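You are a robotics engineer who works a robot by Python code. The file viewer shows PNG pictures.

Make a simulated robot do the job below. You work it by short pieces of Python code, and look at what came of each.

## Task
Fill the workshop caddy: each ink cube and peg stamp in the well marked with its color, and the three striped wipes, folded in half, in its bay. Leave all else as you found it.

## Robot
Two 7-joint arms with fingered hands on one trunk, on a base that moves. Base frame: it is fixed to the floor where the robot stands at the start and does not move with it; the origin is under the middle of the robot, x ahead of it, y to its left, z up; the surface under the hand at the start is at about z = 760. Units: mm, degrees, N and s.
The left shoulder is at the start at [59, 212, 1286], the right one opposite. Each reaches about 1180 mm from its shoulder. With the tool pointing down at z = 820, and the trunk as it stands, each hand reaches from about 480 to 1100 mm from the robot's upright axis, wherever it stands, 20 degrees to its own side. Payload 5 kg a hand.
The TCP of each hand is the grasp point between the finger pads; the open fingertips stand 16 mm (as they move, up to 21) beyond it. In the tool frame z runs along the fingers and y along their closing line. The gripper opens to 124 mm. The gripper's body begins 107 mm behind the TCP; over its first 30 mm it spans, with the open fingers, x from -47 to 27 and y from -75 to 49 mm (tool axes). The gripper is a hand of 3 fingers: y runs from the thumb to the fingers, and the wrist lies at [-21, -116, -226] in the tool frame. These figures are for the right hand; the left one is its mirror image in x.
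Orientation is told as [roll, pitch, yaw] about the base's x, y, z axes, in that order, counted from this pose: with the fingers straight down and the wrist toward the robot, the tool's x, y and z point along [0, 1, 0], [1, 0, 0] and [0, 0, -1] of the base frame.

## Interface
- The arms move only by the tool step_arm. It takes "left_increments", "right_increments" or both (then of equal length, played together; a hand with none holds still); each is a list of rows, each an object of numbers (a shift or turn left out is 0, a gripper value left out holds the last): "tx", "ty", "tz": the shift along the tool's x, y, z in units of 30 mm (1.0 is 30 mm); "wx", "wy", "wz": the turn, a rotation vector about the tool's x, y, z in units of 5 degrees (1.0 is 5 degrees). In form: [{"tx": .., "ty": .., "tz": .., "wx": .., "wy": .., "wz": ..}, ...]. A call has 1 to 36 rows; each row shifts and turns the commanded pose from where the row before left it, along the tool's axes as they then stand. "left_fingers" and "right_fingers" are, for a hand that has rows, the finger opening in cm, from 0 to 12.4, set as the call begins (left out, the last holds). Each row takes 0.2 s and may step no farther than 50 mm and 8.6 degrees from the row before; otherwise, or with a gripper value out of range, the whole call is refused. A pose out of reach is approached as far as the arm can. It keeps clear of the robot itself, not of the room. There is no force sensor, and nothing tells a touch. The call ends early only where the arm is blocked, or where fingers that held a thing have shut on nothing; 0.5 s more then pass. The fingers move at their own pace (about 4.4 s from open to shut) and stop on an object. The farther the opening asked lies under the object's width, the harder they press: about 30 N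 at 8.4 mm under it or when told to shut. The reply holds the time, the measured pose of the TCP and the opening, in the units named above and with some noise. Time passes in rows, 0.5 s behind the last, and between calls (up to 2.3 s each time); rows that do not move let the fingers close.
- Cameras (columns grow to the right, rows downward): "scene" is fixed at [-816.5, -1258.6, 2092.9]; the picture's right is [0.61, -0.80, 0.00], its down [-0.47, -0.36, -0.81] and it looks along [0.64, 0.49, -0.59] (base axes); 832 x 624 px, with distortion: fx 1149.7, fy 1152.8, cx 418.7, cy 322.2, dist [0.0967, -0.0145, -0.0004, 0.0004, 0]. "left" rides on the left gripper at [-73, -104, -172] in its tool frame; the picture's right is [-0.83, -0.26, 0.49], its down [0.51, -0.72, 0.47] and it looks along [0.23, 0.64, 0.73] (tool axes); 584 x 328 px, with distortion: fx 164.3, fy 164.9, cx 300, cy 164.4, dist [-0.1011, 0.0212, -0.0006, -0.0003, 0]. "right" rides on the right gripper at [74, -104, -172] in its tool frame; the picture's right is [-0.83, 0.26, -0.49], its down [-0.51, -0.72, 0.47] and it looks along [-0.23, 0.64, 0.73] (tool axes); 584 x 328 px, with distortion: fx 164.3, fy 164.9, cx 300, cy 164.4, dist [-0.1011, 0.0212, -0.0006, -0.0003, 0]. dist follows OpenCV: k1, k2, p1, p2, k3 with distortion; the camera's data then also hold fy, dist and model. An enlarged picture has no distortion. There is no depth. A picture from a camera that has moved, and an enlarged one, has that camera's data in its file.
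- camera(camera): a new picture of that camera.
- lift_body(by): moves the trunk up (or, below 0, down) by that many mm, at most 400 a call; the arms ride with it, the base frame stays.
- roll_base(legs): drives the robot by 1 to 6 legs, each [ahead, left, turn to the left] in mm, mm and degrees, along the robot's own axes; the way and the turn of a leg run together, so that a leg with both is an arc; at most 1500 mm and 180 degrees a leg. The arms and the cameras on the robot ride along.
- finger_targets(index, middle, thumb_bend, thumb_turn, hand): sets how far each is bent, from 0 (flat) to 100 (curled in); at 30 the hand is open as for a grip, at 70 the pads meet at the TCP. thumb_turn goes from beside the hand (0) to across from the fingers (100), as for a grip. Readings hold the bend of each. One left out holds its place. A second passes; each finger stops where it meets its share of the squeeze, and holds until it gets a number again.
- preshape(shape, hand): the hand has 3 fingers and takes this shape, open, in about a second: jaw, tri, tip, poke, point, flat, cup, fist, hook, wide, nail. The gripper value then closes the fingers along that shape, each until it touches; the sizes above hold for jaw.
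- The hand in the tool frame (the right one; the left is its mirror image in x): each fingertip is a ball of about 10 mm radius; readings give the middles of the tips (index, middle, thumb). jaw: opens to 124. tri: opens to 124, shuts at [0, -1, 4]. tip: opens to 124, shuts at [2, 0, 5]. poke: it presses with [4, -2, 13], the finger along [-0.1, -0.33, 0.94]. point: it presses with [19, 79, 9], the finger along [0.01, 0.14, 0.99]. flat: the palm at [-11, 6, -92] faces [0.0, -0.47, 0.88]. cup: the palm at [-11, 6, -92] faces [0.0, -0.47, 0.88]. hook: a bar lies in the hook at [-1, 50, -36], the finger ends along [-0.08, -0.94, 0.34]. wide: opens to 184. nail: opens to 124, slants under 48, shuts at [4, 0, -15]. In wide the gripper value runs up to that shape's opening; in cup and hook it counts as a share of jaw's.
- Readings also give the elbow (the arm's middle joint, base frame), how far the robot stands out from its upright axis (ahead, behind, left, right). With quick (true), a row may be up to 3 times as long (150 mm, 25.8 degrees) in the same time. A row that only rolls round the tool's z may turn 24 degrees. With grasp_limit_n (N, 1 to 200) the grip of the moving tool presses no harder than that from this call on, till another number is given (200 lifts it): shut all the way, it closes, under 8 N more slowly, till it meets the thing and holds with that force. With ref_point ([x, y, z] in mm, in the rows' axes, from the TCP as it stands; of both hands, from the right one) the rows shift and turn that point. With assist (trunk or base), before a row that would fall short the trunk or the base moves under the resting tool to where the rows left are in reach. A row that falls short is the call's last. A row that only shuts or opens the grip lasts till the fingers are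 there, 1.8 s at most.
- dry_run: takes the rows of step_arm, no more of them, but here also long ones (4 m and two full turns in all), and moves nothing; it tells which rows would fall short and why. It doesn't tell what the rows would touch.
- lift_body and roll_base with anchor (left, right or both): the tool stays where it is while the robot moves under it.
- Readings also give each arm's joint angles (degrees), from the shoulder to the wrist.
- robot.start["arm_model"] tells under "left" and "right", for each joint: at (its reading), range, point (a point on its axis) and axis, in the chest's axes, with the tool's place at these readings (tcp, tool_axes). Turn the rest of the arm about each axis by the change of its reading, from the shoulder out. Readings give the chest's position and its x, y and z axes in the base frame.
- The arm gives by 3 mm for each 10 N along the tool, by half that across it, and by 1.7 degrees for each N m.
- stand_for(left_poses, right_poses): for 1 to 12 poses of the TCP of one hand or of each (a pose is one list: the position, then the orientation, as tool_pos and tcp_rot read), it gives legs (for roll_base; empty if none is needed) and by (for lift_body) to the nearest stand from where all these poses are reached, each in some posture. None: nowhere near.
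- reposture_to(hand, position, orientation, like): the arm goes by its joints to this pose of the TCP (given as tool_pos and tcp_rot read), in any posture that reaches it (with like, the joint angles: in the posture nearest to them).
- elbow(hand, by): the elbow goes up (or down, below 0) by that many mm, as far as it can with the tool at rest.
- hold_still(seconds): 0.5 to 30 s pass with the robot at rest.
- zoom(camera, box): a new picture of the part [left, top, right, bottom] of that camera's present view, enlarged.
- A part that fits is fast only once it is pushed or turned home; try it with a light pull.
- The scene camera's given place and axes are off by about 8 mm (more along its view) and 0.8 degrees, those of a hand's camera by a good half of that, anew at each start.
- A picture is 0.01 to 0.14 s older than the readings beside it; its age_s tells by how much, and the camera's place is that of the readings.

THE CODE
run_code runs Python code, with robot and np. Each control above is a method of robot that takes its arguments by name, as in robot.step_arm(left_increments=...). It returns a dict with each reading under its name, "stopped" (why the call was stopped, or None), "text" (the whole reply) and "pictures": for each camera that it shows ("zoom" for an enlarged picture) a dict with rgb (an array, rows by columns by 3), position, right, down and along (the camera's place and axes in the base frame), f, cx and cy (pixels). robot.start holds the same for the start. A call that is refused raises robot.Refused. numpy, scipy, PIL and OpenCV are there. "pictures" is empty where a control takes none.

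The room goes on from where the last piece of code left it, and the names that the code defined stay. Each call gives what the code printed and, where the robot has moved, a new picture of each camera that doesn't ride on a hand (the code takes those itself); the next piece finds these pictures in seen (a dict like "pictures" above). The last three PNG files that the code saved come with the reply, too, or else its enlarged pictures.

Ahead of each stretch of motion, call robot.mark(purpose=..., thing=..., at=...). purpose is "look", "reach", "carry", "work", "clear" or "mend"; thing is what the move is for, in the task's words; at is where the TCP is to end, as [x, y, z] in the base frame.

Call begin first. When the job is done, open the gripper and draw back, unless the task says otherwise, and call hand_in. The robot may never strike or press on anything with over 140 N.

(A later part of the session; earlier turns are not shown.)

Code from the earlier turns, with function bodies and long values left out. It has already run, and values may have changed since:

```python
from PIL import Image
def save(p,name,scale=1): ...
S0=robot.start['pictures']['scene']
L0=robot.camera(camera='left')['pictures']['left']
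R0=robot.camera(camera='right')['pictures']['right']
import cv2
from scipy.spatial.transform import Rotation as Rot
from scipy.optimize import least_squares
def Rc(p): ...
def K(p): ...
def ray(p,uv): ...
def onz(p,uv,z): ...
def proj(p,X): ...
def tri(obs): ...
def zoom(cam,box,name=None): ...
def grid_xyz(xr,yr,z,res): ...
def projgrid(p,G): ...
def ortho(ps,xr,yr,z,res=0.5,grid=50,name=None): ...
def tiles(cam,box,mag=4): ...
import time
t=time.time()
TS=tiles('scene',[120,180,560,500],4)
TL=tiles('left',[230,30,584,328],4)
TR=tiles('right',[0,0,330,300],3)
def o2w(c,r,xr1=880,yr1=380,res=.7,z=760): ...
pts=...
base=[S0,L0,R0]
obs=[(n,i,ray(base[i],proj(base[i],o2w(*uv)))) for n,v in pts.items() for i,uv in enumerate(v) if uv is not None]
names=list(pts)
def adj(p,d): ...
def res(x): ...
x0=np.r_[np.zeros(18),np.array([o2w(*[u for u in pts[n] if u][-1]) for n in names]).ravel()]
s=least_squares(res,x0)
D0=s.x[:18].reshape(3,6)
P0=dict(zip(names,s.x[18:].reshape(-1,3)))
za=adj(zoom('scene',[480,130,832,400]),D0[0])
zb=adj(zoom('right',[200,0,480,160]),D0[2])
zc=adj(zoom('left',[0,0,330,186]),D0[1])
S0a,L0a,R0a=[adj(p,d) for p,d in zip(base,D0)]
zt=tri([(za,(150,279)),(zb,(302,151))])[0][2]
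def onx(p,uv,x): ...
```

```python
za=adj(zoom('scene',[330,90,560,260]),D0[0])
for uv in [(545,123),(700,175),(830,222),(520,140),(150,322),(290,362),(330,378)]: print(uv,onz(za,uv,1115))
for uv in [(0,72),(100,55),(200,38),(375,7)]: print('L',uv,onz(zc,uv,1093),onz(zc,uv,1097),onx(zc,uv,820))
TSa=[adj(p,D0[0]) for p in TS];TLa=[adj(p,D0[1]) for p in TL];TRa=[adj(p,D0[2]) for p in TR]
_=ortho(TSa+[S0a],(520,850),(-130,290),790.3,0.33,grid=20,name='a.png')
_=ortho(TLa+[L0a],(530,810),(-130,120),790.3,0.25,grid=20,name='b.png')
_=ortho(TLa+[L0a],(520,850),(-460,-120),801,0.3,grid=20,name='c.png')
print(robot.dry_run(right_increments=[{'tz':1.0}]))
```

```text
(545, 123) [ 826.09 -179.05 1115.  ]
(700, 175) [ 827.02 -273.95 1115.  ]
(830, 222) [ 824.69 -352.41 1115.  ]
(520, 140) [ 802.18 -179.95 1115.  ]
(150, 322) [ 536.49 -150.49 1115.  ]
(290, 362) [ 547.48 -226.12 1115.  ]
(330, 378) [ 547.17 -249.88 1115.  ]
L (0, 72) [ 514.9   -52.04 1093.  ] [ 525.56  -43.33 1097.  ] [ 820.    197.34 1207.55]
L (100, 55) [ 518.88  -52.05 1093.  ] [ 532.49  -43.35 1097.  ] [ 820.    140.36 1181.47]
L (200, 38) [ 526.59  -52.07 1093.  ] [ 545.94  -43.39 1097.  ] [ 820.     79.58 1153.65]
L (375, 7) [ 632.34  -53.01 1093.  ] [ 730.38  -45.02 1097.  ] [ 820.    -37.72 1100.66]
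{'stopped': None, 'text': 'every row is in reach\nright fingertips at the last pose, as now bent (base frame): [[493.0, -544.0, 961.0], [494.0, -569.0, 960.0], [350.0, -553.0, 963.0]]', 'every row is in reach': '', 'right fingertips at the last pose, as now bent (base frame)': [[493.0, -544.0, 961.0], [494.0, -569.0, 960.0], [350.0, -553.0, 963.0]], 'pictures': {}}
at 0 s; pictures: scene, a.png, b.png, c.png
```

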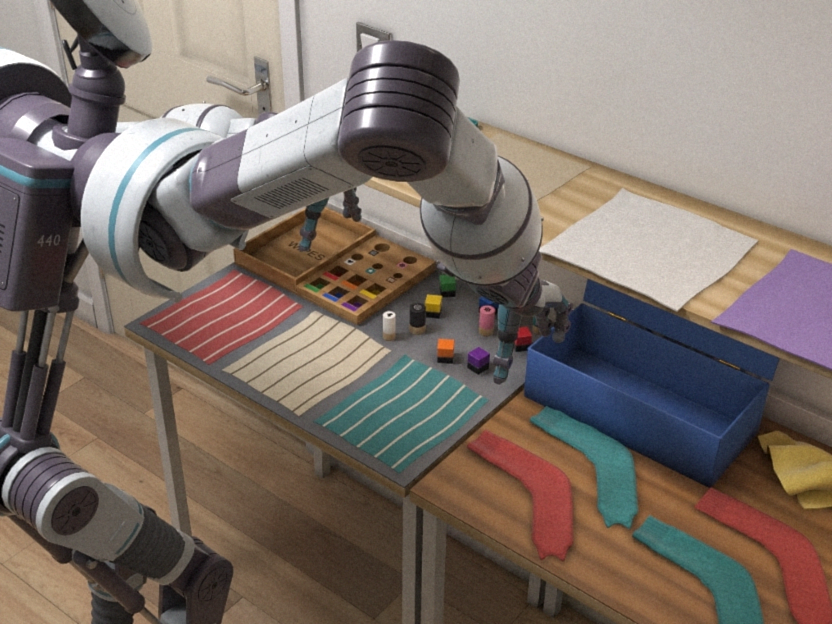

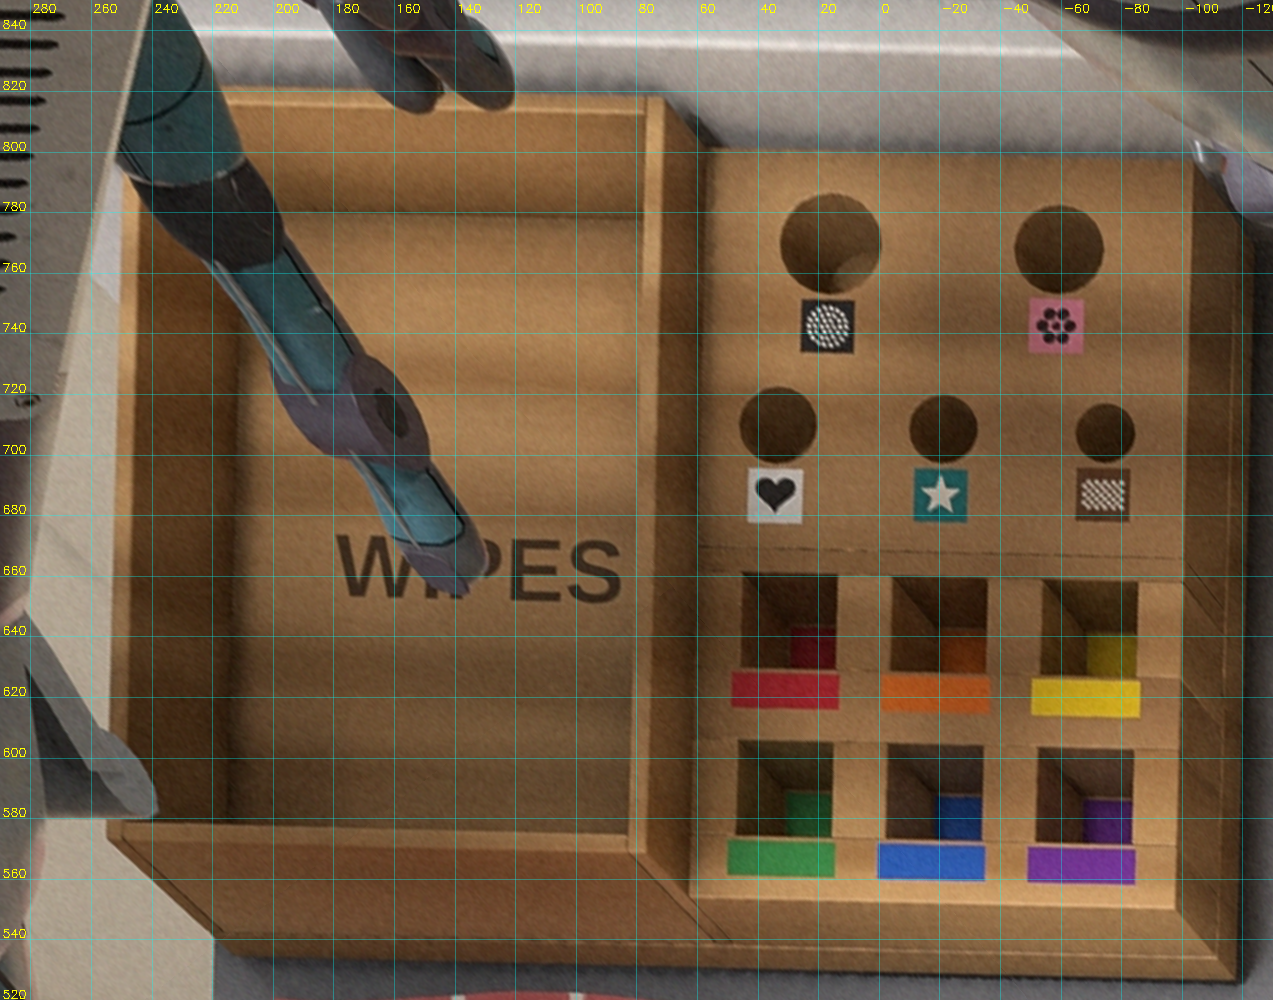

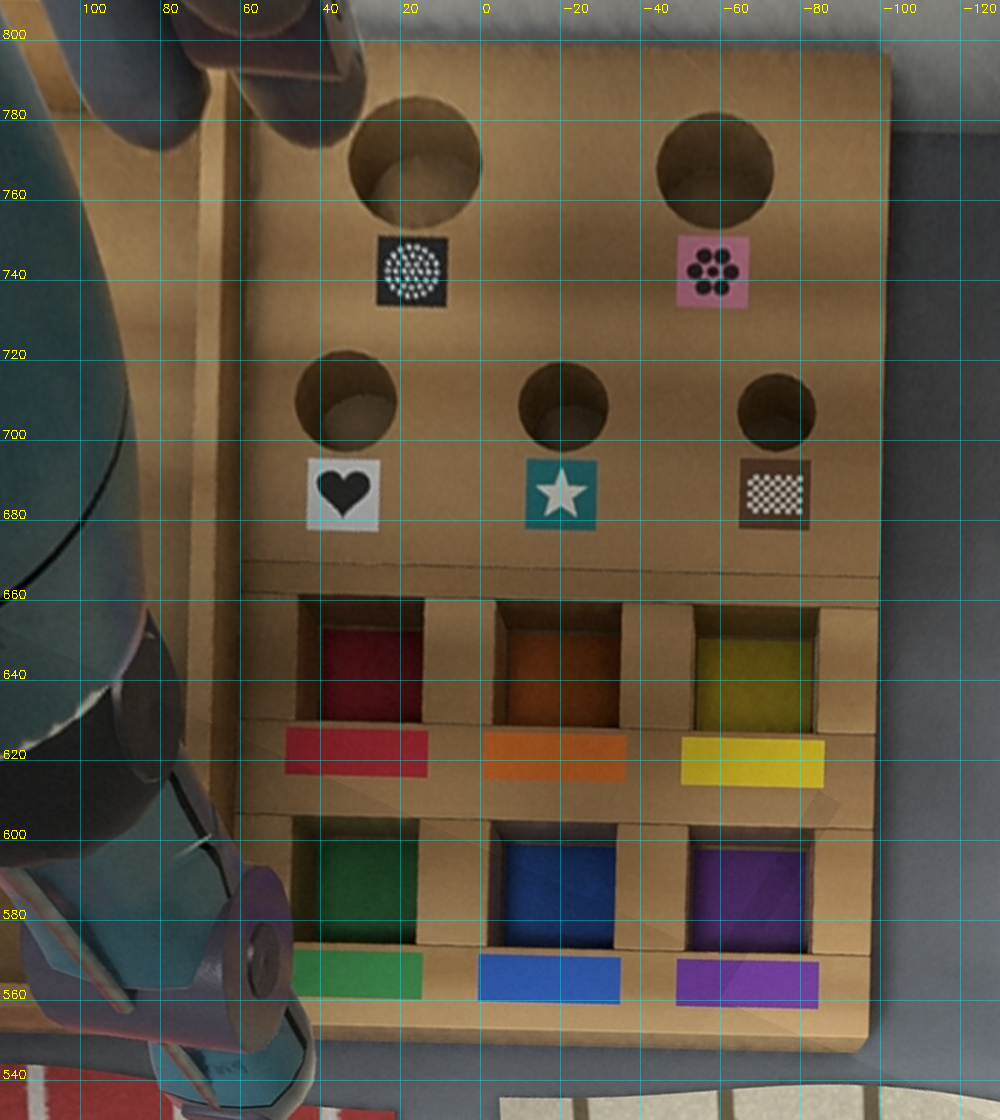

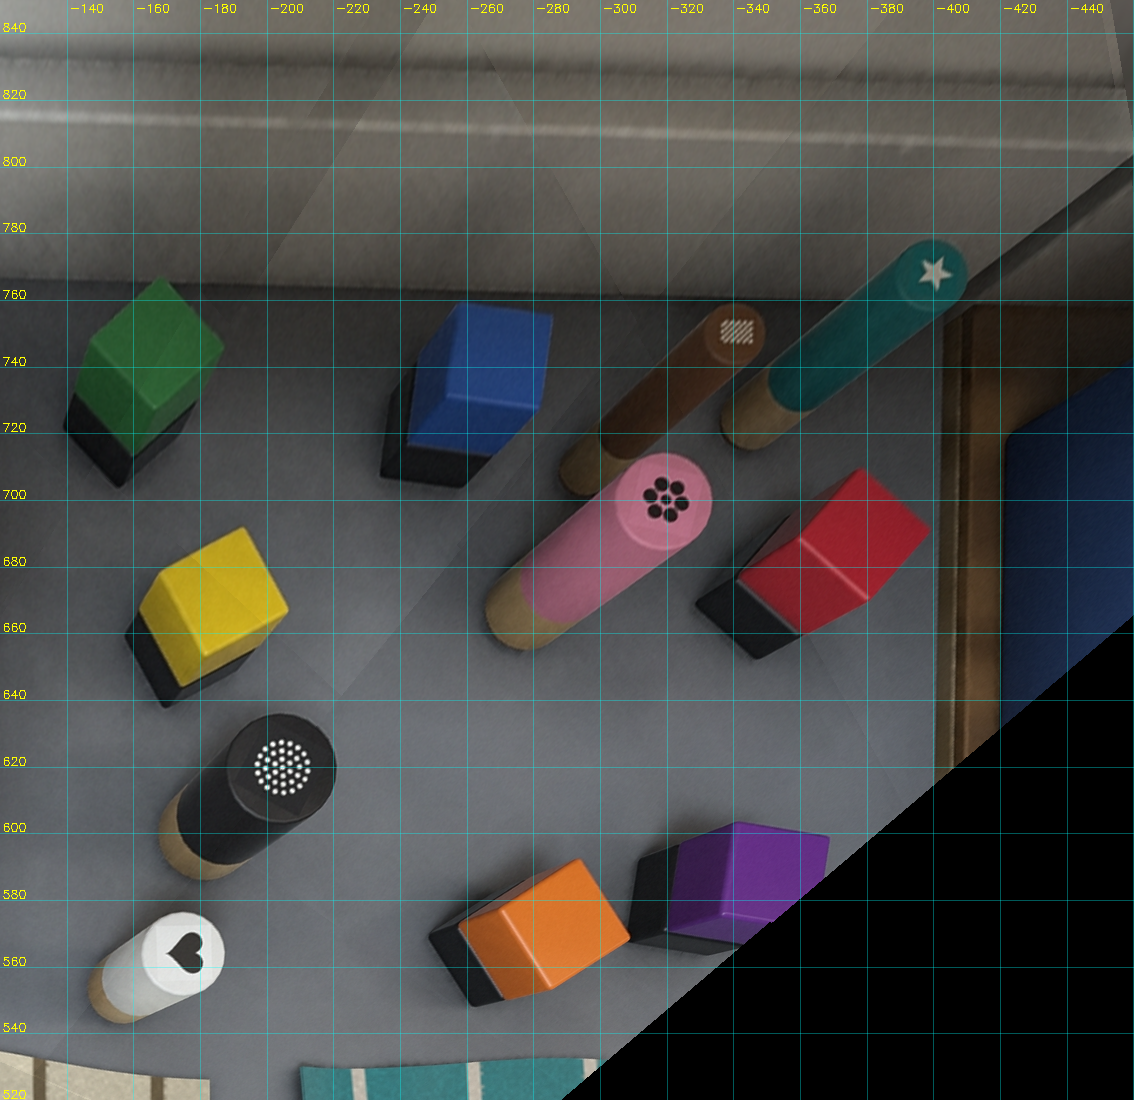

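```python
AM=robot.start['arm_model']
RB=np.array([[0,1,0],[1,0,0],[0,0,-1.]]).T
def rpy2R(r): return Rot.from_euler('xyz',r,degrees=True).as_matrix()@RB
def R2rpy(R): return Rot.from_matrix(R@RB.T).as_euler('xyz',degrees=True)
def fk(hand,q,st):
    m=AM[hand];Rm=np.eye(3);t=np.zeros(3);P=[];A=[]
    for i in range(7):
        p=np.array(m['point'][i]);a=np.array(m['axis'][i]);a=a/np.linalg.norm(a)
        P.append(Rm@p+t);A.append(Rm@a)
        Ri=Rot.from_rotvec(a*np.radians(q[i]-m['at'][i])).as_matrix()
        t=Rm@(p-Ri@p)+t;Rm=Rm@Ri
    C=np.array(st['chest axes']).T;c=np.array(st['chest position'])
    return C@(Rm@m['tcp']+t)+c, C@Rm@np.array(m['tool_axes']).T, np.array(P)@C.T+c, np.array(A)@C.T
st=robot.start
for h in('left','right'):
    p,R_,P,A=fk(h,st[h+'_joint angles'],st);print(h,p,R2rpy(R_));print(P);print(A); print((P[5]-p)@R_, A[6]@R_)
z=adj(zoom('scene',[330,20,610,400]),D0[0]);im=z['rgb'].copy()
p,R_,P,A=fk('right',st['right_joint angles'],st)
def circ(im,z,X,r,col=(0,255,0)):
    u=proj(z,X);d=np.linalg.norm(X-z['position']);cv2.circle(im,tuple(int(a) for a in u),max(1,int(r*z['f']/d)),col,1)
for X in P[3:]: circ(im,z,X,2);circ(im,z,X,80)
for t in st['right_fingertips']: circ(im,z,np.array(st['right_tool_pos'])+rpy2R(st['right_tcp_rot'])@t,10,(255,255,0))
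Image.fromarray(im).save('a.png')
zoom('scene',[440,250,590,390],'b.png');zoom('left',[150,0,330,100],'c.png')
```

```text
left [600.34  10.47 915.94] [ 0.28  0.15 -0.39]
[[  59.64  127.9  1285.75]
 [  59.64  211.7  1285.75]
 [ 153.01  292.38 1212.55]
 [ 393.79  452.88 1040.16]
 [ 445.06  318.16 1062.01]
 [ 485.3    31.51 1141.78]
 [ 518.22   31.49 1097.79]]
[[ 0.   -1.    0.  ]
 [ 0.62  0.    0.79]
 [-0.65 -0.56  0.51]
 [-0.42 -0.3  -0.86]
 [-0.13  0.95 -0.27]
 [-0.77 -0.27 -0.58]
 [-0.6   0.    0.8 ]]
[  21.35 -115.78 -225.44] [-0.  -0.6 -0.8]
right [ 422.46 -552.46  995.35] [-0.26 -0.17 -0.05]
[[  59.64 -128.   1285.75]
 [  59.64 -211.7  1285.75]
 [  43.67 -322.5  1375.63]
 [  31.22 -599.2  1567.16]
 [ 128.5  -613.05 1459.41]
 [ 305.97 -572.66 1220.6 ]
 [ 339.18 -572.86 1176.73]]
[[ 0.   -1.    0.  ]
 [-0.98  0.   -0.18]
 [-0.11 -0.77  0.63]
 [ 0.71  0.38  0.59]
 [ 0.59  0.13 -0.8 ]
 [ 0.8   0.07  0.6 ]
 [ 0.6  -0.   -0.8 ]]
[ -21.32 -115.77 -225.49] [0.  0.6 0.8]
at 0 s; pictures: a.png, b.png, c.png
```

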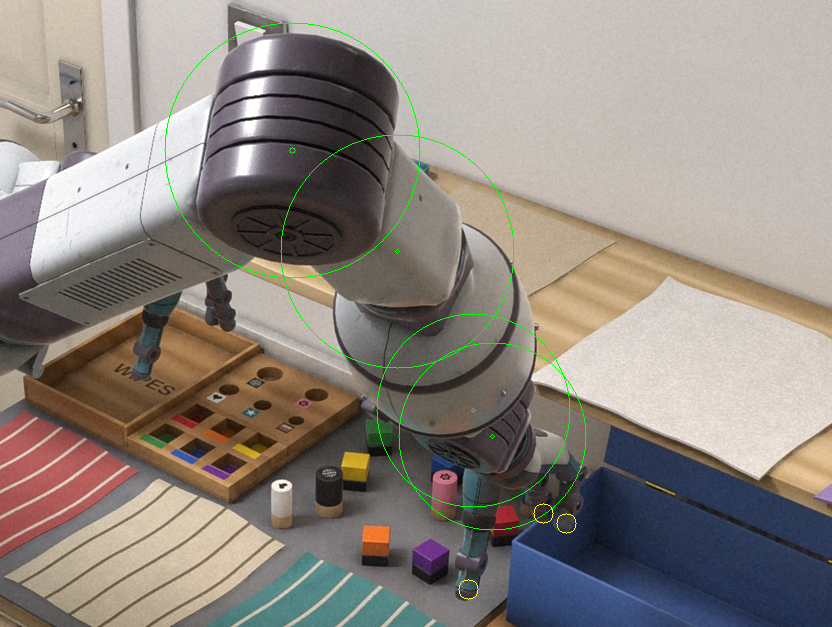

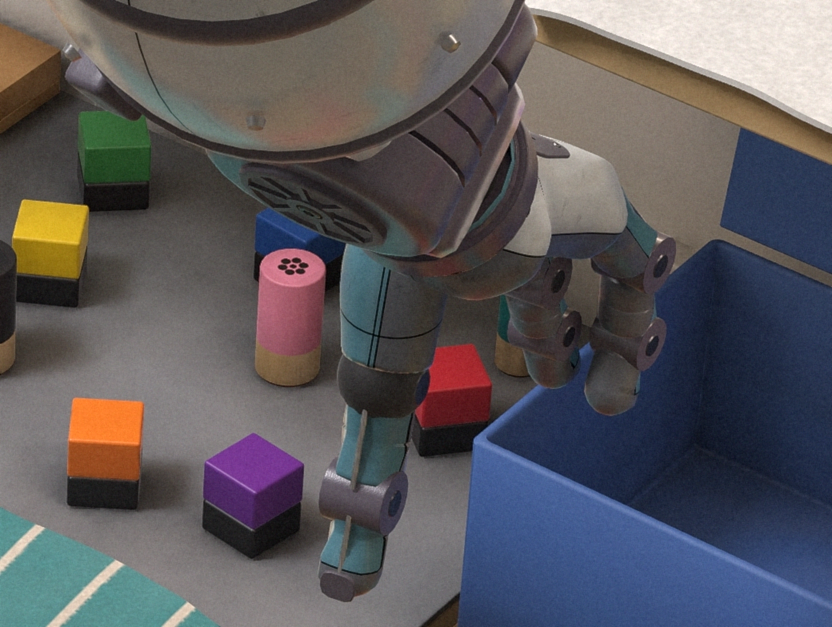

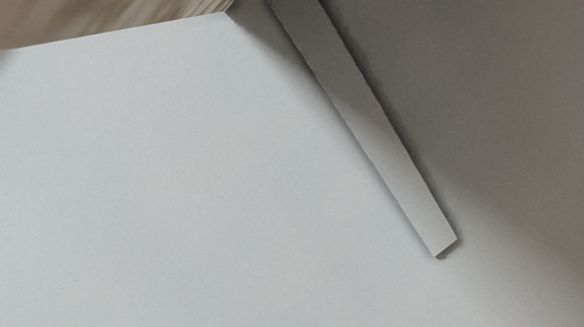

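```python
def Rz(a): return Rot.from_euler('z',a,degrees=True).as_matrix()
def RE(yaw,tilt,pitch=0,hand='left'):
    # closing line level; hand leaned outward by tilt; then yaw
    s=-1 if hand=='left' else 1
    return Rz(yaw)@Rot.from_euler('x',s*tilt,degrees=True).as_matrix()@Rot.from_euler('y',-pitch,degrees=True).as_matrix()@RB
print(RE(0,45)@np.array([21,-116,-226]),RE(0,45)@np.array([-73,-104,-172]),R2rpy(RE(30,45)))
def ik(hand,p,R_,st,q0,w=0.02,elbow=None):
    lim=np.array(AM[hand]['range'])
    def r(q):
        pp,RR,P,A=fk(hand,q,st)
        e=[] if elbow is None else [(P[3,2]-elbow)*.2]
        return np.r_[pp-p,Rot.from_matrix(RR@R_.T).as_rotvec()*400,(q-q0)*w,e]
    s=least_squares(r,np.clip(q0,lim[:,0]+.1,lim[:,1]-.1),bounds=(lim[:,0],lim[:,1]))
    return s.x,np.linalg.norm(s.fun[:6])
def dbox(X,lo,hi):
    X=np.atleast_2d(X);d=np.maximum(np.maximum(np.array(lo)-X,X-np.array(hi)),0);o=np.linalg.norm(d,axis=1)
    i=np.minimum(X-np.array(lo),np.array(hi)-X).min(1)
    return np.where(o>0,o,-i)
BOX={'shelf':([512,-1500,1094],[830,-34,1122]),'wall':([815,-2000,0],[900,2000,2500]),'table':([262,-1400,700],[800,255,766]),'bluebox':([540,-900,760],[800,-455,870])}
def armspheres(hand,q,st):
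    p,R_,P,A=fk(hand,q,st);S=[]
    for t in np.linspace(0,1,9): S.append((*(P[1]+(P[3]-P[1])*t),70))
    S.append((*P[3],88))
    a=(P[4]-P[5])/np.linalg.norm(P[4]-P[5])
    for d,r in[(0,60),(50,70),(80,84),(120,86),(160,82),(210,66),(260,62),(310,62),(370,62)]: S.append((*(P[5]+a*d),r))
    m=1 if hand=='right' else -1
    for l,r in[((-21*m,-90,-190),52),((-15*m,-55,-150),50),((-10*m,-15,-115),48),((74*m,-104,-172),32)]: S.append((*(p+R_@np.array(l)),r))
    return np.array(S)
def armclear(hand,q,st):
    S=armspheres(hand,q,st);return {k:round(float((dbox(S[:,:3],*b)-S[:,3]).min())) for k,b in BOX.items()}
print(armclear('left',st['left_joint angles'],st),armclear('right',st['right_joint angles'],st))
q0=np.array(st['left_joint angles'])
for p,yaw in[((613,-196,850),10),((754,-382,840),20),((688,-378,820),45),((769,16,880),45),((588,-18,850),0)]:
  for tilt in(35,45):
    for ez in(950,1050,1150,1250):
        q,e=ik('left',np.array(p),RE(yaw,tilt),st,q0,elbow=ez)
        print(p,yaw,tilt,q.round(),round(e,1),fk('left',q,st)[2][3].round(),armclear('left',q,st))
```

```text
[-116.    174.66  144.96] [-104.     70.    173.24] [-45.   0.  30.]
{'shelf': -15, 'wall': 181, 'table': 217, 'bluebox': 418} {'shelf': 57, 'wall': 360, 'table': 296, 'bluebox': 227}
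(613, -196, 850) 10 35 [ 64.  21. -73. 113.   8. -72. 104.] 0.0 [372. 353. 950.] {'shelf': 21, 'wall': 182, 'table': 116, 'bluebox': 288}
(613, -196, 850) 10 35 [ 82.  24. -91. 113.  12. -69. 122.] 0.0 [ 446.  370. 1050.] {'shelf': 6, 'wall': 182, 'table': 124, 'bluebox': 288}
(613, -196, 850) 10 35 [  97.   21. -108.  113.   15.  -66.  138.] 0.0 [ 498.  352. 1150.] {'shelf': -14, 'wall': 182, 'table': 124, 'bluebox': 288}
(613, -196, 850) 10 35 [ 111.   15. -123.  113.   16.  -61.  155.] 0.0 [ 529.  305. 1250.] {'shelf': -35, 'wall': 182, 'table': 124, 'bluebox': 288}
(613, -196, 850) 10 45 [ 63.  25. -74. 114.   4. -61. 112.] 0.0 [357. 382. 950.] {'shelf': 39, 'wall': 184, 'table': 110, 'bluebox': 300}
(613, -196, 850) 10 45 [ 81.  27. -94. 114.   4. -60. 133.] 0.0 [ 435.  394. 1050.] {'shelf': 39, 'wall': 184, 'table': 110, 'bluebox': 300}
(613, -196, 850) 10 45 [  97.   23. -112.  114.    4.  -59.  151.] 0.0 [ 492.  370. 1150.] {'shelf': 20, 'wall': 184, 'table': 110, 'bluebox': 300}
(613, -196, 850) 10 45 [ 111.   16. -128.  114.    3.  -58.  170.] 0.0 [ 527.  313. 1250.] {'shelf': -2, 'wall': 184, 'table': 110, 'bluebox': 300}
(754, -382, 840) 20 35 [ 65. -10. -61.  74.  -4. -68.  99.] 0.0 [384. 101. 950.] {'shelf': 14, 'wall': 52, 'table': 96, 'bluebox': 101}
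(754, -382, 840) 20 35 [ 83.  -4. -86.  74.  13. -66. 121.] 0.0 [ 471.  140. 1050.] {'shelf': -10, 'wall': 52, 'table': 114, 'bluebox': 101}
(754, -382, 840) 20 35 [  97.   -6. -105.   74.   26.  -61.  137.] 0.0 [ 512.  129. 1150.] {'shelf': -57, 'wall': 52, 'table': 114, 'bluebox': 101}
(754, -382, 840) 20 35 [ 111.  -12. -124.   74.   37.  -53.  154.] 0.0 [ 520.   83. 1250.] {'shelf': -88, 'wall': 52, 'table': 114, 'bluebox': 101}
(754, -382, 840) 20 45 [ 66.  -5. -67.  77.  -4. -60. 112.] 0.0 [395. 141. 950.] {'shelf': 37, 'wall': 57, 'table': 96, 'bluebox': 109}
(754, -382, 840) 20 45 [ 83.  -1. -90.  77.   8. -59. 134.] 0.0 [ 475.  166. 1050.] {'shelf': 10, 'wall': 57, 'table': 100, 'bluebox': 109}
(754, -382, 840) 20 45 [  98.   -4. -110.   77.   17.  -56.  152.] 0.0 [ 515.  147. 1150.] {'shelf': -38, 'wall': 57, 'table': 100, 'bluebox': 109}
(754, -382, 840) 20 45 [ 111.  -11. -129.   77.   25.  -50.  172.] 0.0 [ 523.   92. 1250.] {'shelf': -76, 'wall': 57, 'table': 100, 'bluebox': 109}
(688, -378, 820) 45 35 [ 64. -14. -72.  74. -13. -91. 128.] 0.0 [369.  64. 950.] {'shelf': 34, 'wall': 142, 'table': 94, 'bluebox': 75}
(688, -378, 820) 45 35 [ 82. -12. -94.  74.  12. -91. 147.] 0.0 [ 456.   81. 1050.] {'shelf': 6, 'wall': 142, 'table': 94, 'bluebox': 75}
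(688, -378, 820) 45 35 [  97.  -15. -111.   74.   31.  -85.  162.] 0.0 [ 493.   58. 1150.] {'shelf': -66, 'wall': 142, 'table': 94, 'bluebox': 75}
(688, -378, 820) 45 35 [ 109.  -21. -125.   74.   46.  -77.  172.] 1.3 [ 495.   16. 1233.] {'shelf': -70, 'wall': 141, 'table': 95, 'bluebox': 76}
(688, -378, 820) 45 45 [ 66. -10. -79.  77. -15. -86. 140.] 0.0 [382.  95. 950.] {'shelf': 60, 'wall': 152, 'table': 80, 'bluebox': 79}
(688, -378, 820) 45 45 [ 83. -10. -99.  77.   6. -88. 158.] 0.0 [ 461.   98. 1050.] {'shelf': 22, 'wall': 152, 'table': 80, 'bluebox': 79}
(688, -378, 820) 45 45 [  96.  -13. -114.   77.   22.  -84.  172.] 0.6 [ 494.   70. 1140.] {'shelf': -51, 'wall': 152, 'table': 81, 'bluebox': 79}
(688, -378, 820) 45 45 [  97.  -14. -115.   77.   24.  -83.  172.] 6.4 [ 496.   67. 1150.] {'shelf': -59, 'wall': 149, 'table': 84, 'bluebox': 80}
(769, 16, 880) 45 35 [ 61.  26. -55. 108.   3. -85. 112.] 0.0 [347. 398. 950.] {'shelf': -1, 'wall': 61, 'table': 140, 'bluebox': 434}
(769, 16, 880) 45 35 [ 77.  33. -76. 108.  12. -83. 130.] 0.0 [ 407.  444. 1050.] {'shelf': -1, 'wall': 61, 'table': 154, 'bluebox': 434}
(769, 16, 880) 45 35 [ 94.  34. -97. 108.  20. -79. 144.] 0.0 [ 453.  450. 1150.] {'shelf': -1, 'wall': 61, 'table': 154, 'bluebox': 434}
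(769, 16, 880) 45 35 [ 110.   30. -117.  108.   26.  -73.  159.] 0.0 [ 489.  423. 1250.] {'shelf': -1, 'wall': 61, 'table': 154, 'bluebox': 434}
(769, 16, 880) 45 45 [ 59.  30. -57. 110.  -2. -76. 122.] 0.0 [328. 425. 950.] {'shelf': 15, 'wall': 71, 'table': 139, 'bluebox': 451}
(769, 16, 880) 45 45 [ 76.  36. -79. 110.   4. -75. 140.] 0.0 [ 392.  465. 1050.] {'shelf': 15, 'wall': 71, 'table': 140, 'bluebox': 451}
(769, 16, 880) 45 45 [  94.   36. -101.  110.   10.  -74.  156.] 0.0 [ 444.  465. 1150.] {'shelf': 15, 'wall': 71, 'table': 140, 'bluebox': 451}
(769, 16, 880) 45 45 [ 110.   31. -121.  110.   15.  -70.  172.] 0.0 [ 485.  431. 1250.] {'shelf': 15, 'wall': 71, 'table': 140, 'bluebox': 451}
(588, -18, 850) 0 35 [ 48.  41. -52. 124.  24. -58.  78.] 0.0 [243. 501. 950.] {'shelf': 54, 'wall': 194, 'table': 124, 'bluebox': 468}
(588, -18, 850) 0 35 [ 69.  48. -77. 124.  20. -51.  98.] 0.0 [ 315.  542. 1050.] {'shelf': 54, 'wall': 194, 'table': 124, 'bluebox': 468}
(588, -18, 850) 0 35 [  91.   48. -103.  124.   14.  -47.  118.] 0.0 [ 379.  543. 1150.] {'shelf': 54, 'wall': 194, 'table': 124, 'bluebox': 468}
(588, -18, 850) 0 35 [ 111.   42. -126.  124.    6.  -44.  141.] 0.0 [ 436.  507. 1250.] {'shelf': 54, 'wall': 194, 'table': 124, 'bluebox': 468}
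(588, -18, 850) 0 45 [ 44.  43. -50. 122.  27. -46.  79.] 0.0 [217. 516. 950.] {'shelf': 82, 'wall': 194, 'table': 110, 'bluebox': 480}
(588, -18, 850) 0 45 [ 66.  50. -76. 122.  17. -39. 104.] 0.0 [ 293.  558. 1050.] {'shelf': 82, 'wall': 194, 'table': 110, 'bluebox': 480}
(588, -18, 850) 0 45 [  90.   50. -105.  122.    3.  -36.  131.] 0.0 [ 364.  557. 1150.] {'shelf': 82, 'wall': 194, 'table': 110, 'bluebox': 480}
(588, -18, 850) 0 45 [ 111.   43. -130.  122.  -12.  -37.  160.] 0.0 [ 429.  516. 1250.] {'shelf': 82, 'wall': 194, 'table': 110, 'bluebox': 480}
at 0 s; pictures: none, as the robot has not moved
```

```python
ST=dict(robot.start);LOG=[]
def upd(r,show=True):
    ST.update({k:v for k,v in r.items() if k!='pictures'});LOG.append({k:v for k,v in r.items() if k!='pictures'})
    if r.get('stopped'): print('STOPPED:',r['stopped'])
    return r
robot.mark(purpose='reach',thing='white peg stamp',at=[560,-168,815])
r=upd(robot.preshape(shape='tip',hand='left'));print(r['text'])
zoom('left',[130,60,400,300],'a.png');zoom('scene',[270,170,390,260],'b.png');save(robot.camera(camera='right')['pictures']['right'],'c.png',2)
```

```text
clock: 0.9
left_tool_pos: [600.3, 10.5, 916.1]
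left_tcp_rot: [0.3, 0.2, -0.3]
left_width: 118.0
left_shape: tip
left_bend: [32.0, 90.0, 30.0, 97.0]
left_fingertips: [[-0.4, 67.0, 5.6], [12.7, -4.2, -50.8], [-0.3, -72.7, 2.0]]
left_joint angles: [74.7, 34.2, -68.9, 125.8, 26.2, -97.6, 73.9]
left_elbow: [393.9, 453.2, 1040.2]
right_tool_pos: [422.3, -552.5, 995.5]
right_tcp_rot: [-0.3, -0.1, 0.0]
right_width: 123.6
right_shape: jaw
right_bend: [30.0, 30.0, 30.0, 97.0]
right_fingertips: [[8.2, 70.4, 3.5], [-16.5, 72.3, 5.9], [-0.3, -71.7, 1.8]]
right_joint angles: [32.9, 129.5, -53.5, 131.9, 18.5, -8.0, 93.8]
right_elbow: [31.1, -599.0, 1566.9]
trunk travel left (down, up): [-476.0, 87.0]
robot x, y, heading: [1.7, 1.4, 0.1]
stands out: [680.0, 260.0, 540.0, 690.0]
chest position: [41.2, -0.0, 1293.5]
chest axes: [[0.9218, 0.0, -0.3876], [0.0, 1.0, 0.0], [0.3876, 0.0, 0.9218]]
at 2 s; pictures: scene, a.png, b.png, c.png
```

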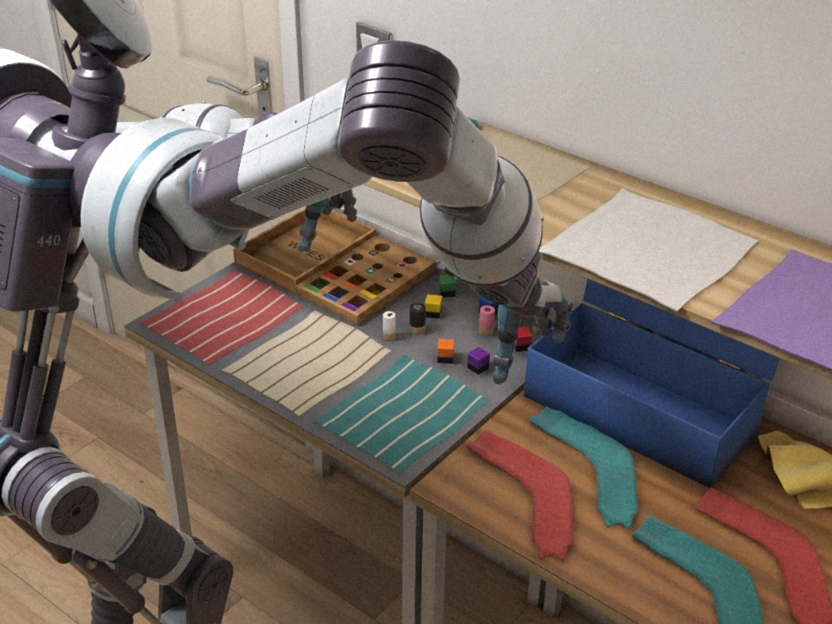

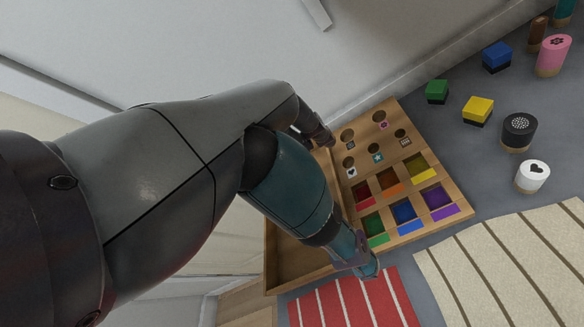

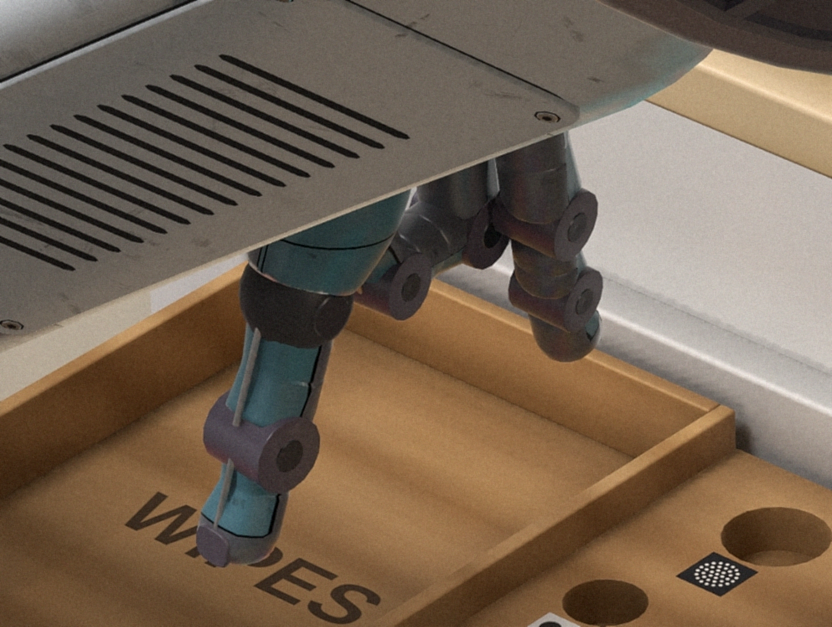

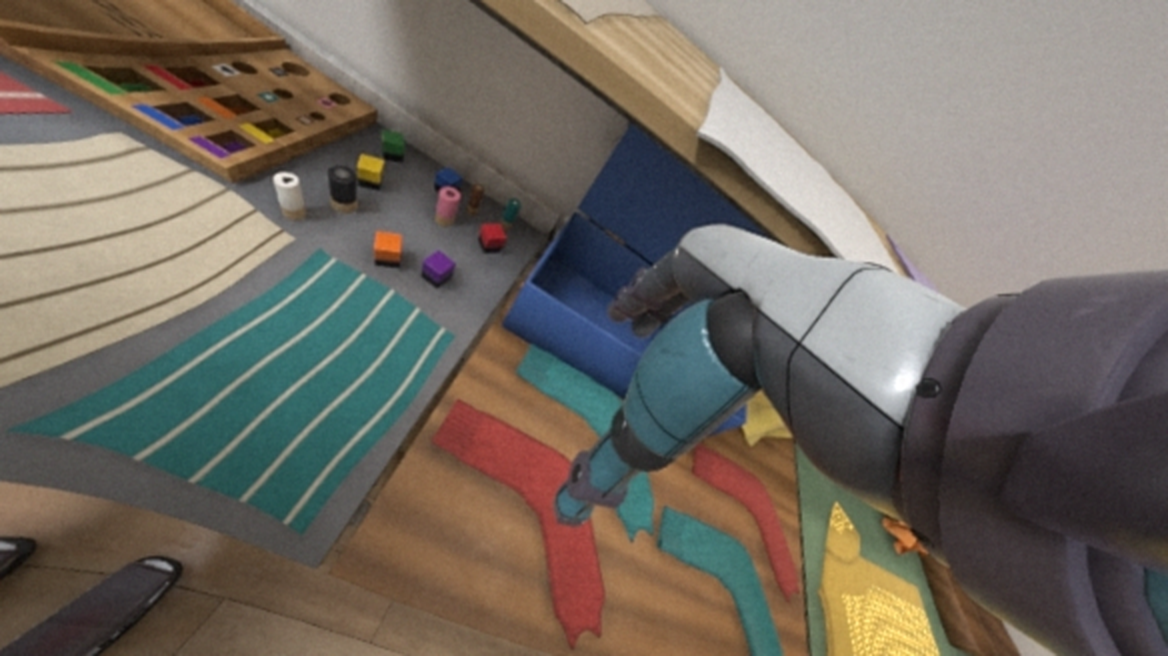

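```python
ZT=764.5;ZC=790.3
OBJ={'white':dict(k='peg',p=[560.2,-168.5],d=22.5,h=53.5),'black':dict(k='peg',p=[612.8,-196.3],d=30.5,h=53.5),'pink':dict(k='peg',p=[688.6,-305.1],d=26.5,h=53.5),
'brown':dict(k='peg',p=[736,-325.3],d=16.5,h=53.5),'teal':dict(k='peg',p=[753.6,-382.1],d=19.5,h=53.5),
'green':dict(k='cube',p=[746.8,-167.4],yaw=42.4),'yellow':dict(k='cube',p=[672.9,-187.4],yaw=28.8),'blue':dict(k='cube',p=[743.5,-269.9],yaw=-8),
'red':dict(k='cube',p=[690,-379.5],yaw=48),'orange':dict(k='cube',p=[573.1,-289.8],yaw=32),'purple':dict(k='cube',p=[587.4,-352.8],yaw=-9)}
for o in OBJ.values():
    o['z0']=ZT
    if o['k']=='cube': o.update(d=28,h=36)
WELL={'black':[769.5,16.2],'pink':[767.4,-58.8],'white':[709.8,33.5],'teal':[708.5,-20.8],'brown':[707,-74.1],'red':[645.2,30.0],'orange':[644,-19.5],'yellow':[642.8,-69],'green':[589.8,31.3],'blue':[588.5,-18.2],'purple':[587.2,-67.6]}
CY=-1.4
BOX.update({'rail':([803,-2000,740],[900,2000,816]),'caddy':([551,-101,760],[801,62,ZC]),'baywall':([554,56,760],[802,68,804])})
def handspheres(w):
    a=w/2+10;S=[]
    def chain(L):
        for (p,r),(q,s_) in zip(L[:-1],L[1:]):
            for t in np.linspace(0,1,4): S.append((*(np.array(p)*(1-t)+np.array(q)*t),r*(1-t)+s_*t))
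    chain([((-1,-a,5),10),((0,-a*.8-15,-25),15),((0,-a*.4-30,-65),17),((0,-45,-105),25)])
    chain([((-1,a,5),10),((-3,a*.8+14,-20),14),((-6,a*.5+28,-45),15),((-10,42,-85),16)])
    chain([((13,-4,-51),11),((14,18,-42),14),((16,42,-55),14),((18,42,-90),16)])
    return np.array(S)
def dobj(X,o):
    d=X[:,:2]-o['p'];dz=np.maximum(X[:,2]-(o['z0']+o['h']),0)
    if o['k']=='peg': dr=np.maximum(np.linalg.norm(d,axis=1)-o['d']/2,0)
    else: dr=np.linalg.norm(np.maximum(np.abs(d@Rz(o['yaw'])[:2,:2])-14,0),axis=1)
    return np.hypot(dr,dz)
def handclear(p,R_,w,objs,skip=(),boxes=('rail','caddy','baywall','wall','bluebox','table')):
    S=handspheres(w);X=p+S[:,:3]@R_.T
    c={n:float((dobj(X,o)-S[:,3]).min()) for n,o in objs.items() if n not in skip}
    c.update({k:float((dbox(X,*BOX[k])-S[:,3]).min()) for k in boxes})
    return c
def worst(c,n=2): return [(k,round(v)) for k,v in sorted(c.items(),key=lambda a:a[1])[:n]]
def tcp_for(o,R_,below=7):
    return np.array([*o['p'],o['z0']+o['h']-below])-R_@np.array([-1,0,5.])
import copy
def placed(n):
    o=copy.deepcopy(OBJ[n]);o['p']=list(WELL[n]);o['z0']=772;o['yaw']=CY;return o
def tryorder(order):
    W=copy.deepcopy(OBJ)
    for n in order:
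        o=W[n];out=[]
        for yaw in ([o['yaw']] if o['k']=='cube' else (-10,10,30,50)):
            R_=RE(yaw,45);out.append((yaw,worst(handclear(tcp_for(o,R_),R_,o['d']+18,W,[n],('rail','caddy','baywall','wall','bluebox')),1)))
        print(n,'pick',out);o=W[n]=placed(n);out=[]
        for yaw in ([CY] if o['k']=='cube' else (-10,10,30,50)):
            R_=RE(yaw,45);out.append((yaw,worst(handclear(tcp_for(o,R_)+[0,0,3],R_,o['d']+8,W,[n],('rail','baywall','wall')),1)))
        print('     place',out)
tryorder(['black','white','yellow','orange','pink','green','blue','purple','brown','red','teal'])
tryorder(['yellow','orange','purple','pink','black','white','blue','brown','red','green','teal'])
```

```text
black pick [(-10, [('white', -4)]), (10, [('white', -1)]), (30, [('yellow', 6)]), (50, [('white', 10)])]
     place [(-10, [('wall', -26)]), (10, [('wall', -6)]), (30, [('rail', 0)]), (50, [('rail', 6)])]
white pick [(-10, [('caddy', 37)]), (10, [('caddy', 34)]), (30, [('caddy', 34)]), (50, [('caddy', 35)])]
     place [(-10, [('black', 9)]), (10, [('baywall', 15)]), (30, [('baywall', 10)]), (50, [('baywall', 8)])]
yellow pick [(28.8, [('green', 14)])]
     place [(-1.4, [('white', 22)])]
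orange pick [(32, [('purple', 33)])]
     place [(-1.4, [('white', 0)])]
pink pick [(-10, [('brown', 3)]), (10, [('blue', 10)]), (30, [('blue', 7)]), (50, [('blue', 11)])]
     place [(-10, [('wall', -24)]), (10, [('wall', -3)]), (30, [('rail', 3)]), (50, [('rail', 9)])]
green pick [(42.4, [('caddy', 18)])]
     place [(-1.4, [('baywall', 3)])]
blue pick [(-8, [('rail', -1)])]
     place [(-1.4, [('orange', -1)])]
purple pick [(-9, [('red', 42)])]
     place [(-1.4, [('yellow', -1)])]
brown pick [(-10, [('wall', 8)]), (10, [('rail', 23)]), (30, [('red', 23)]), (50, [('red', 20)])]
     place [(-10, [('pink', 6)]), (10, [('pink', 10)]), (30, [('pink', 17)]), (50, [('yellow', 21)])]
red pick [(48, [('teal', 30)])]
     place [(-1.4, [('green', -1)])]
teal pick [(-10, [('wall', -10)]), (10, [('rail', 7)]), (30, [('rail', 14)]), (50, [('rail', 21)])]
     place [(-10, [('white', 10)]), (10, [('white', 5)]), (30, [('white', 5)]), (50, [('white', 3)])]
yellow pick [(28.8, [('black', -15)])]
     place [(-1.4, [('baywall', 54)])]
orange pick [(32, [('black', 13)])]
     place [(-1.4, [('baywall', 24)])]
purple pick [(-9, [('pink', 24)])]
     place [(-1.4, [('yellow', -1)])]
pink pick [(-10, [('brown', 3)]), (10, [('blue', 10)]), (30, [('blue', 7)]), (50, [('blue', 11)])]
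     place [(-10, [('wall', -24)]), (10, [('wall', -3)]), (30, [('rail', 3)]), (50, [('rail', 9)])]
black pick [(-10, [('white', -4)]), (10, [('white', -1)]), (30, [('white', 8)]), (50, [('white', 10)])]
     place [(-10, [('wall', -26)]), (10, [('wall', -6)]), (30, [('rail', 0)]), (50, [('rail', 6)])]
white pick [(-10, [('caddy', 37)]), (10, [('purple', 28)]), (30, [('purple', 25)]), (50, [('purple', 34)])]
     place [(-10, [('black', 9)]), (10, [('baywall', 15)]), (30, [('baywall', 10)]), (50, [('baywall', 8)])]
blue pick [(-8, [('rail', -1)])]
     place [(-1.4, [('orange', -1)])]
brown pick [(-10, [('wall', 8)]), (10, [('rail', 23)]), (30, [('red', 23)]), (50, [('red', 20)])]
     place [(-10, [('pink', 6)]), (10, [('pink', 10)]), (30, [('pink', 17)]), (50, [('yellow', 21)])]
red pick [(48, [('teal', 30)])]
     place [(-1.4, [('baywall', 4)])]
green pick [(42.4, [('brown', 7)])]
     place [(-1.4, [('red', -1)])]
teal pick [(-10, [('wall', -10)]), (10, [('rail', 7)]), (30, [('rail', 14)]), (50, [('rail', 21)])]
     place [(-10, [('white', 10)]), (10, [('white', 5)]), (30, [('white', 5)]), (50, [('white', 3)])]
at 2 s; pictures: none, as the robot has not moved
```

```python
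N=list(OBJ);PL={n:placed(n) for n in N};PC={};QC={}
for n in N:
    o=OBJ[n];PC[n]={};QC[n]={}
    for yaw in ([o['yaw']] if o['k']=='cube' else range(0,61,10)):
        R_=RE(yaw,45);p=tcp_for(o,R_)
        cs=[handclear(p+[0,0,dz],R_,o['d']+18,OBJ,[n],('rail','caddy','baywall','wall','bluebox')) for dz in(0,)]
        PC[n][yaw]=cs[0]
    o=PL[n]
    for yaw in ([CY] if o['k']=='cube' else range(0,61,10)):
        R_=RE(yaw,45);QC[n][yaw]=handclear(tcp_for(o,R_)+[0,0,4],R_,o['d']+7,PL,[n],('rail','baywall','wall'))
pen=lambda c: sum(np.exp(-v/5) for v in c)
def stepcost(n,done):
    a=min((pen([v for k,v in c.items() if k not in done]),y) for y,c in PC[n].items())
    b=min((pen([v for k,v in c.items() if k in done or k not in N]),y) for y,c in QC[n].items())
    return a[0]+b[0],a[1],b[1]
from functools import lru_cache
@lru_cache(None)
def best(done):
    if len(done)==len(N): return 0,()
    r=[]
    for n in N:
        if n in done: continue
        c,ya,yb=stepcost(n,done);c2,rest=best(done|{n});r.append((c+c2,((n,ya,yb),)+rest))
    return min(r)
for first in N:
    c,ya,yb=stepcost(first,frozenset());c2,rest=best(frozenset([first]));print(first,round(c+c2,2),[r[0] for r in rest])
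c,order=best(frozenset());done=set()
for n,ya,yb in order:
    print(n,ya,worst({k:v for k,v in PC[n][ya].items() if k not in done}),yb,worst({k:v for k,v in QC[n][yb].items() if k in done or k not in N}));done.add(n)
```

```text
white 7.77 ['pink', 'black', 'yellow', 'purple', 'orange', 'blue', 'brown', 'red', 'teal', 'green']
black 6.6 ['yellow', 'purple', 'orange', 'blue', 'pink', 'brown', 'red', 'teal', 'green', 'white']
pink 6.55 ['black', 'yellow', 'purple', 'orange', 'blue', 'brown', 'red', 'teal', 'green', 'white']
brown 7.11 ['pink', 'black', 'yellow', 'purple', 'orange', 'blue', 'red', 'teal', 'green', 'white']
teal 8.09 ['pink', 'black', 'yellow', 'purple', 'orange', 'blue', 'brown', 'red', 'green', 'white']
green 7.43 ['pink', 'black', 'yellow', 'purple', 'orange', 'blue', 'brown', 'red', 'teal', 'white']
yellow 25.26 ['pink', 'black', 'purple', 'orange', 'blue', 'brown', 'red', 'teal', 'green', 'white']
blue 7.09 ['pink', 'black', 'yellow', 'brown', 'purple', 'orange', 'red', 'teal', 'green', 'white']
red 12.07 ['pink', 'black', 'yellow', 'purple', 'orange', 'blue', 'brown', 'teal', 'green', 'white']
orange 6.93 ['pink', 'black', 'yellow', 'purple', 'blue', 'brown', 'red', 'teal', 'green', 'white']
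purple 6.62 ['pink', 'black', 'yellow', 'orange', 'blue', 'brown', 'red', 'teal', 'green', 'white']
pink 60 [('blue', 16), ('red', 23)] 60 [('rail', 13), ('wall', 24)]
black 50 [('white', 10), ('yellow', 15)] 60 [('rail', 10), ('baywall', 14)]
yellow 28.8 [('green', 14), ('caddy', 24)] -1.4 [('baywall', 55), ('black', 58)]
purple -9 [('orange', 12), ('red', 42)] -1.4 [('yellow', 0), ('baywall', 54)]
orange 32 [('white', 19), ('caddy', 97)] -1.4 [('baywall', 24), ('yellow', 28)]
blue -8 [('rail', -1), ('wall', 3)] -1.4 [('orange', 0), ('baywall', 24)]
brown 20 [('red', 25), ('rail', 27)] 60 [('yellow', 24), ('pink', 26)]
red 48 [('teal', 30), ('bluebox', 41)] -1.4 [('baywall', 5), ('orange', 28)]
teal 60 [('rail', 25), ('bluebox', 36)] 50 [('brown', 20), ('orange', 21)]
green 42.4 [('caddy', 18), ('rail', 22)] -1.4 [('red', 0), ('baywall', 4)]
white 0 [('caddy', 35), ('baywall', 140)] 10 [('baywall', 16), ('black', 16)]
at 2 s; pictures: none, as the robot has not moved
```

```python
from scipy.interpolate import PchipInterpolator,CubicSpline
def pose(h='left',st=None):
    st=st or ST;return np.array(st[h+'_tool_pos'],float),rpy2R(st[h+'_tcp_rot'])
def path(start,wps,v=32,w=6.5,acc=12,n=None,vend=None):
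    Ps=np.array([start[0]]+[np.array(a[0],float) for a in wps]);Rs=[start[1]]+[a[1] for a in wps]
    ref=Rs[len(Rs)//2];rv=np.array([Rot.from_matrix(R_@ref.T).as_rotvec() for R_ in Rs])
    seg=[max(np.linalg.norm(Ps[i+1]-Ps[i]),np.degrees(Rot.from_matrix(Rs[i+1]@Rs[i].T).magnitude())*v/w,1e-3) for i in range(len(wps))]
    s=np.r_[0,np.cumsum(seg)];f=PchipInterpolator(s,np.c_[Ps,rv])
    u=np.linspace(0,s[-1],600);Y=f(u)
    ds=np.maximum(np.linalg.norm(np.diff(Y[:,:3],axis=0),axis=1),np.degrees(np.linalg.norm(np.diff(Y[:,3:],axis=0),axis=1))*v/w)+1e-9
    L=np.r_[0,np.cumsum(ds)];Lm=(L[1:]+L[:-1])/2
    vel=np.minimum(v,np.minimum(np.sqrt(2*acc*Lm),np.sqrt(2*(vend or acc)*(L[-1]-Lm))))
    T=np.r_[0,np.cumsum(ds/vel)];n=n or max(1,int(np.ceil(T[-1])))
    Y=f(np.interp(np.linspace(0,T[-1],n+1)[1:],T,u))
    return [(y[:3],Rot.from_rotvec(y[3:]).as_matrix()@ref) for y in Y]
def rows(start,ps):
    p,R_=start;out=[]
    for q,Q in ps:
        t=R_.T@(q-p)/30;w=np.degrees(Rot.from_matrix(R_.T@Q).as_rotvec())/5
        out.append(dict(zip(('tx','ty','tz','wx','wy','wz'),[round(float(a),5) for a in(*t,*w)])));p,R_=q,Q
    return out
def check(ps,hand='left',dz=0,verbose=False):
    q=np.array(ST[hand+'_joint angles']);ez=ST[hand+'_elbow'][2]+dz;m={}
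    for p,R_ in ps:
        q,e=ik(hand,p,R_,ST,q,elbow=ez);c=armclear(hand,q,ST)
        if verbose: print(p.round(),q.round(),round(e,1),c)
        for k,v in c.items(): m[k]=min(m.get(k,1e9),v)
    return m,q.round()
def brief(h='left'):
    print(h,'t',ST['clock'],'pos',ST[h+'_tool_pos'],'rot',ST[h+'_tcp_rot'],'w',ST[h+'_width'],'elbow',ST[h+'_elbow'],'q',ST[h+'_joint angles'],'tips',ST[h+'_fingertips'],'chest',ST['chest position'],armclear(h,ST[h+'_joint angles'],ST))
def go(wps,hand='left',fingers=None,hold=0,limit=None,show=True,**kw):
    s=pose(hand);ps=path(s,wps,**kw);rw=rows(s,ps)+[{'tx':0}]*hold
    a={hand+'_increments':rw}
    if fingers is not None: a[hand+'_fingers']=fingers
    if limit is not None: a['grasp_limit_n']=limit
    r=upd(robot.step_arm(**a))
    if show: brief(hand)
    return r
W1=(np.array([560,-30,885.]),RE(15,45))
ps=path(pose(),[W1]);print(len(ps),check(ps,verbose=True))
print(robot.dry_run(left_increments=rows(pose(),ps))['text'])
```

```text
[599.   9. 915.] [ 75.  35. -69. 126.  26. -97.  75.] 0.0 {'shelf': -14, 'wall': 183, 'table': 216, 'bluebox': 420, 'rail': 258, 'caddy': 192, 'baywall': 181}
[596.   6. 913.] [ 74.  36. -69. 127.  26. -94.  78.] 0.0 {'shelf': -12, 'wall': 187, 'table': 213, 'bluebox': 426, 'rail': 259, 'caddy': 188, 'baywall': 177}
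[591.   1. 909.] [ 73.  38. -70. 128.  25. -89.  84.] 0.0 {'shelf': -6, 'wall': 194, 'table': 206, 'bluebox': 434, 'rail': 260, 'caddy': 182, 'baywall': 170}
[586.  -4. 905.] [ 72.  40. -71. 130.  23. -84.  90.] 0.0 {'shelf': 1, 'wall': 203, 'table': 198, 'bluebox': 443, 'rail': 261, 'caddy': 174, 'baywall': 161}
[580. -10. 901.] [ 71.  42. -72. 131.  20. -79.  96.] 0.0 {'shelf': 9, 'wall': 211, 'table': 189, 'bluebox': 452, 'rail': 262, 'caddy': 164, 'baywall': 151}
[575. -15. 896.] [ 69.  44. -74. 131.  17. -74. 103.] 0.0 {'shelf': 20, 'wall': 220, 'table': 178, 'bluebox': 460, 'rail': 263, 'caddy': 154, 'baywall': 141}
[569. -21. 892.] [ 68.  46. -76. 132.  13. -69. 110.] 0.0 {'shelf': 33, 'wall': 229, 'table': 167, 'bluebox': 467, 'rail': 264, 'caddy': 143, 'baywall': 130}
[564. -26. 888.] [ 68.  47. -78. 132.   7. -64. 117.] 0.0 {'shelf': 46, 'wall': 237, 'table': 156, 'bluebox': 467, 'rail': 265, 'caddy': 133, 'baywall': 119}
[561. -29. 886.] [ 67.  47. -79. 132.   4. -62. 123.] 0.0 {'shelf': 55, 'wall': 242, 'table': 148, 'bluebox': 467, 'rail': 266, 'caddy': 126, 'baywall': 113}
[560. -30. 885.] [ 67.  48. -80. 132.   2. -61. 125.] 0.0 {'shelf': 58, 'wall': 244, 'table': 145, 'bluebox': 467, 'rail': 267, 'caddy': 123, 'baywall': 110}
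10 ({'shelf': -14, 'wall': 183, 'table': 145, 'bluebox': 420, 'rail': 258, 'caddy': 123, 'baywall': 110}, array([ 67.,  48., -80., 132.,   2., -61., 125.]))
every row is in reach
left fingertips at the last pose, as now bent (base frame): [[625.0, -17.0, 882.0], [543.0, 17.0, 916.0], [491.0, -50.0, 884.0]]
at 4 s; pictures: scene
```

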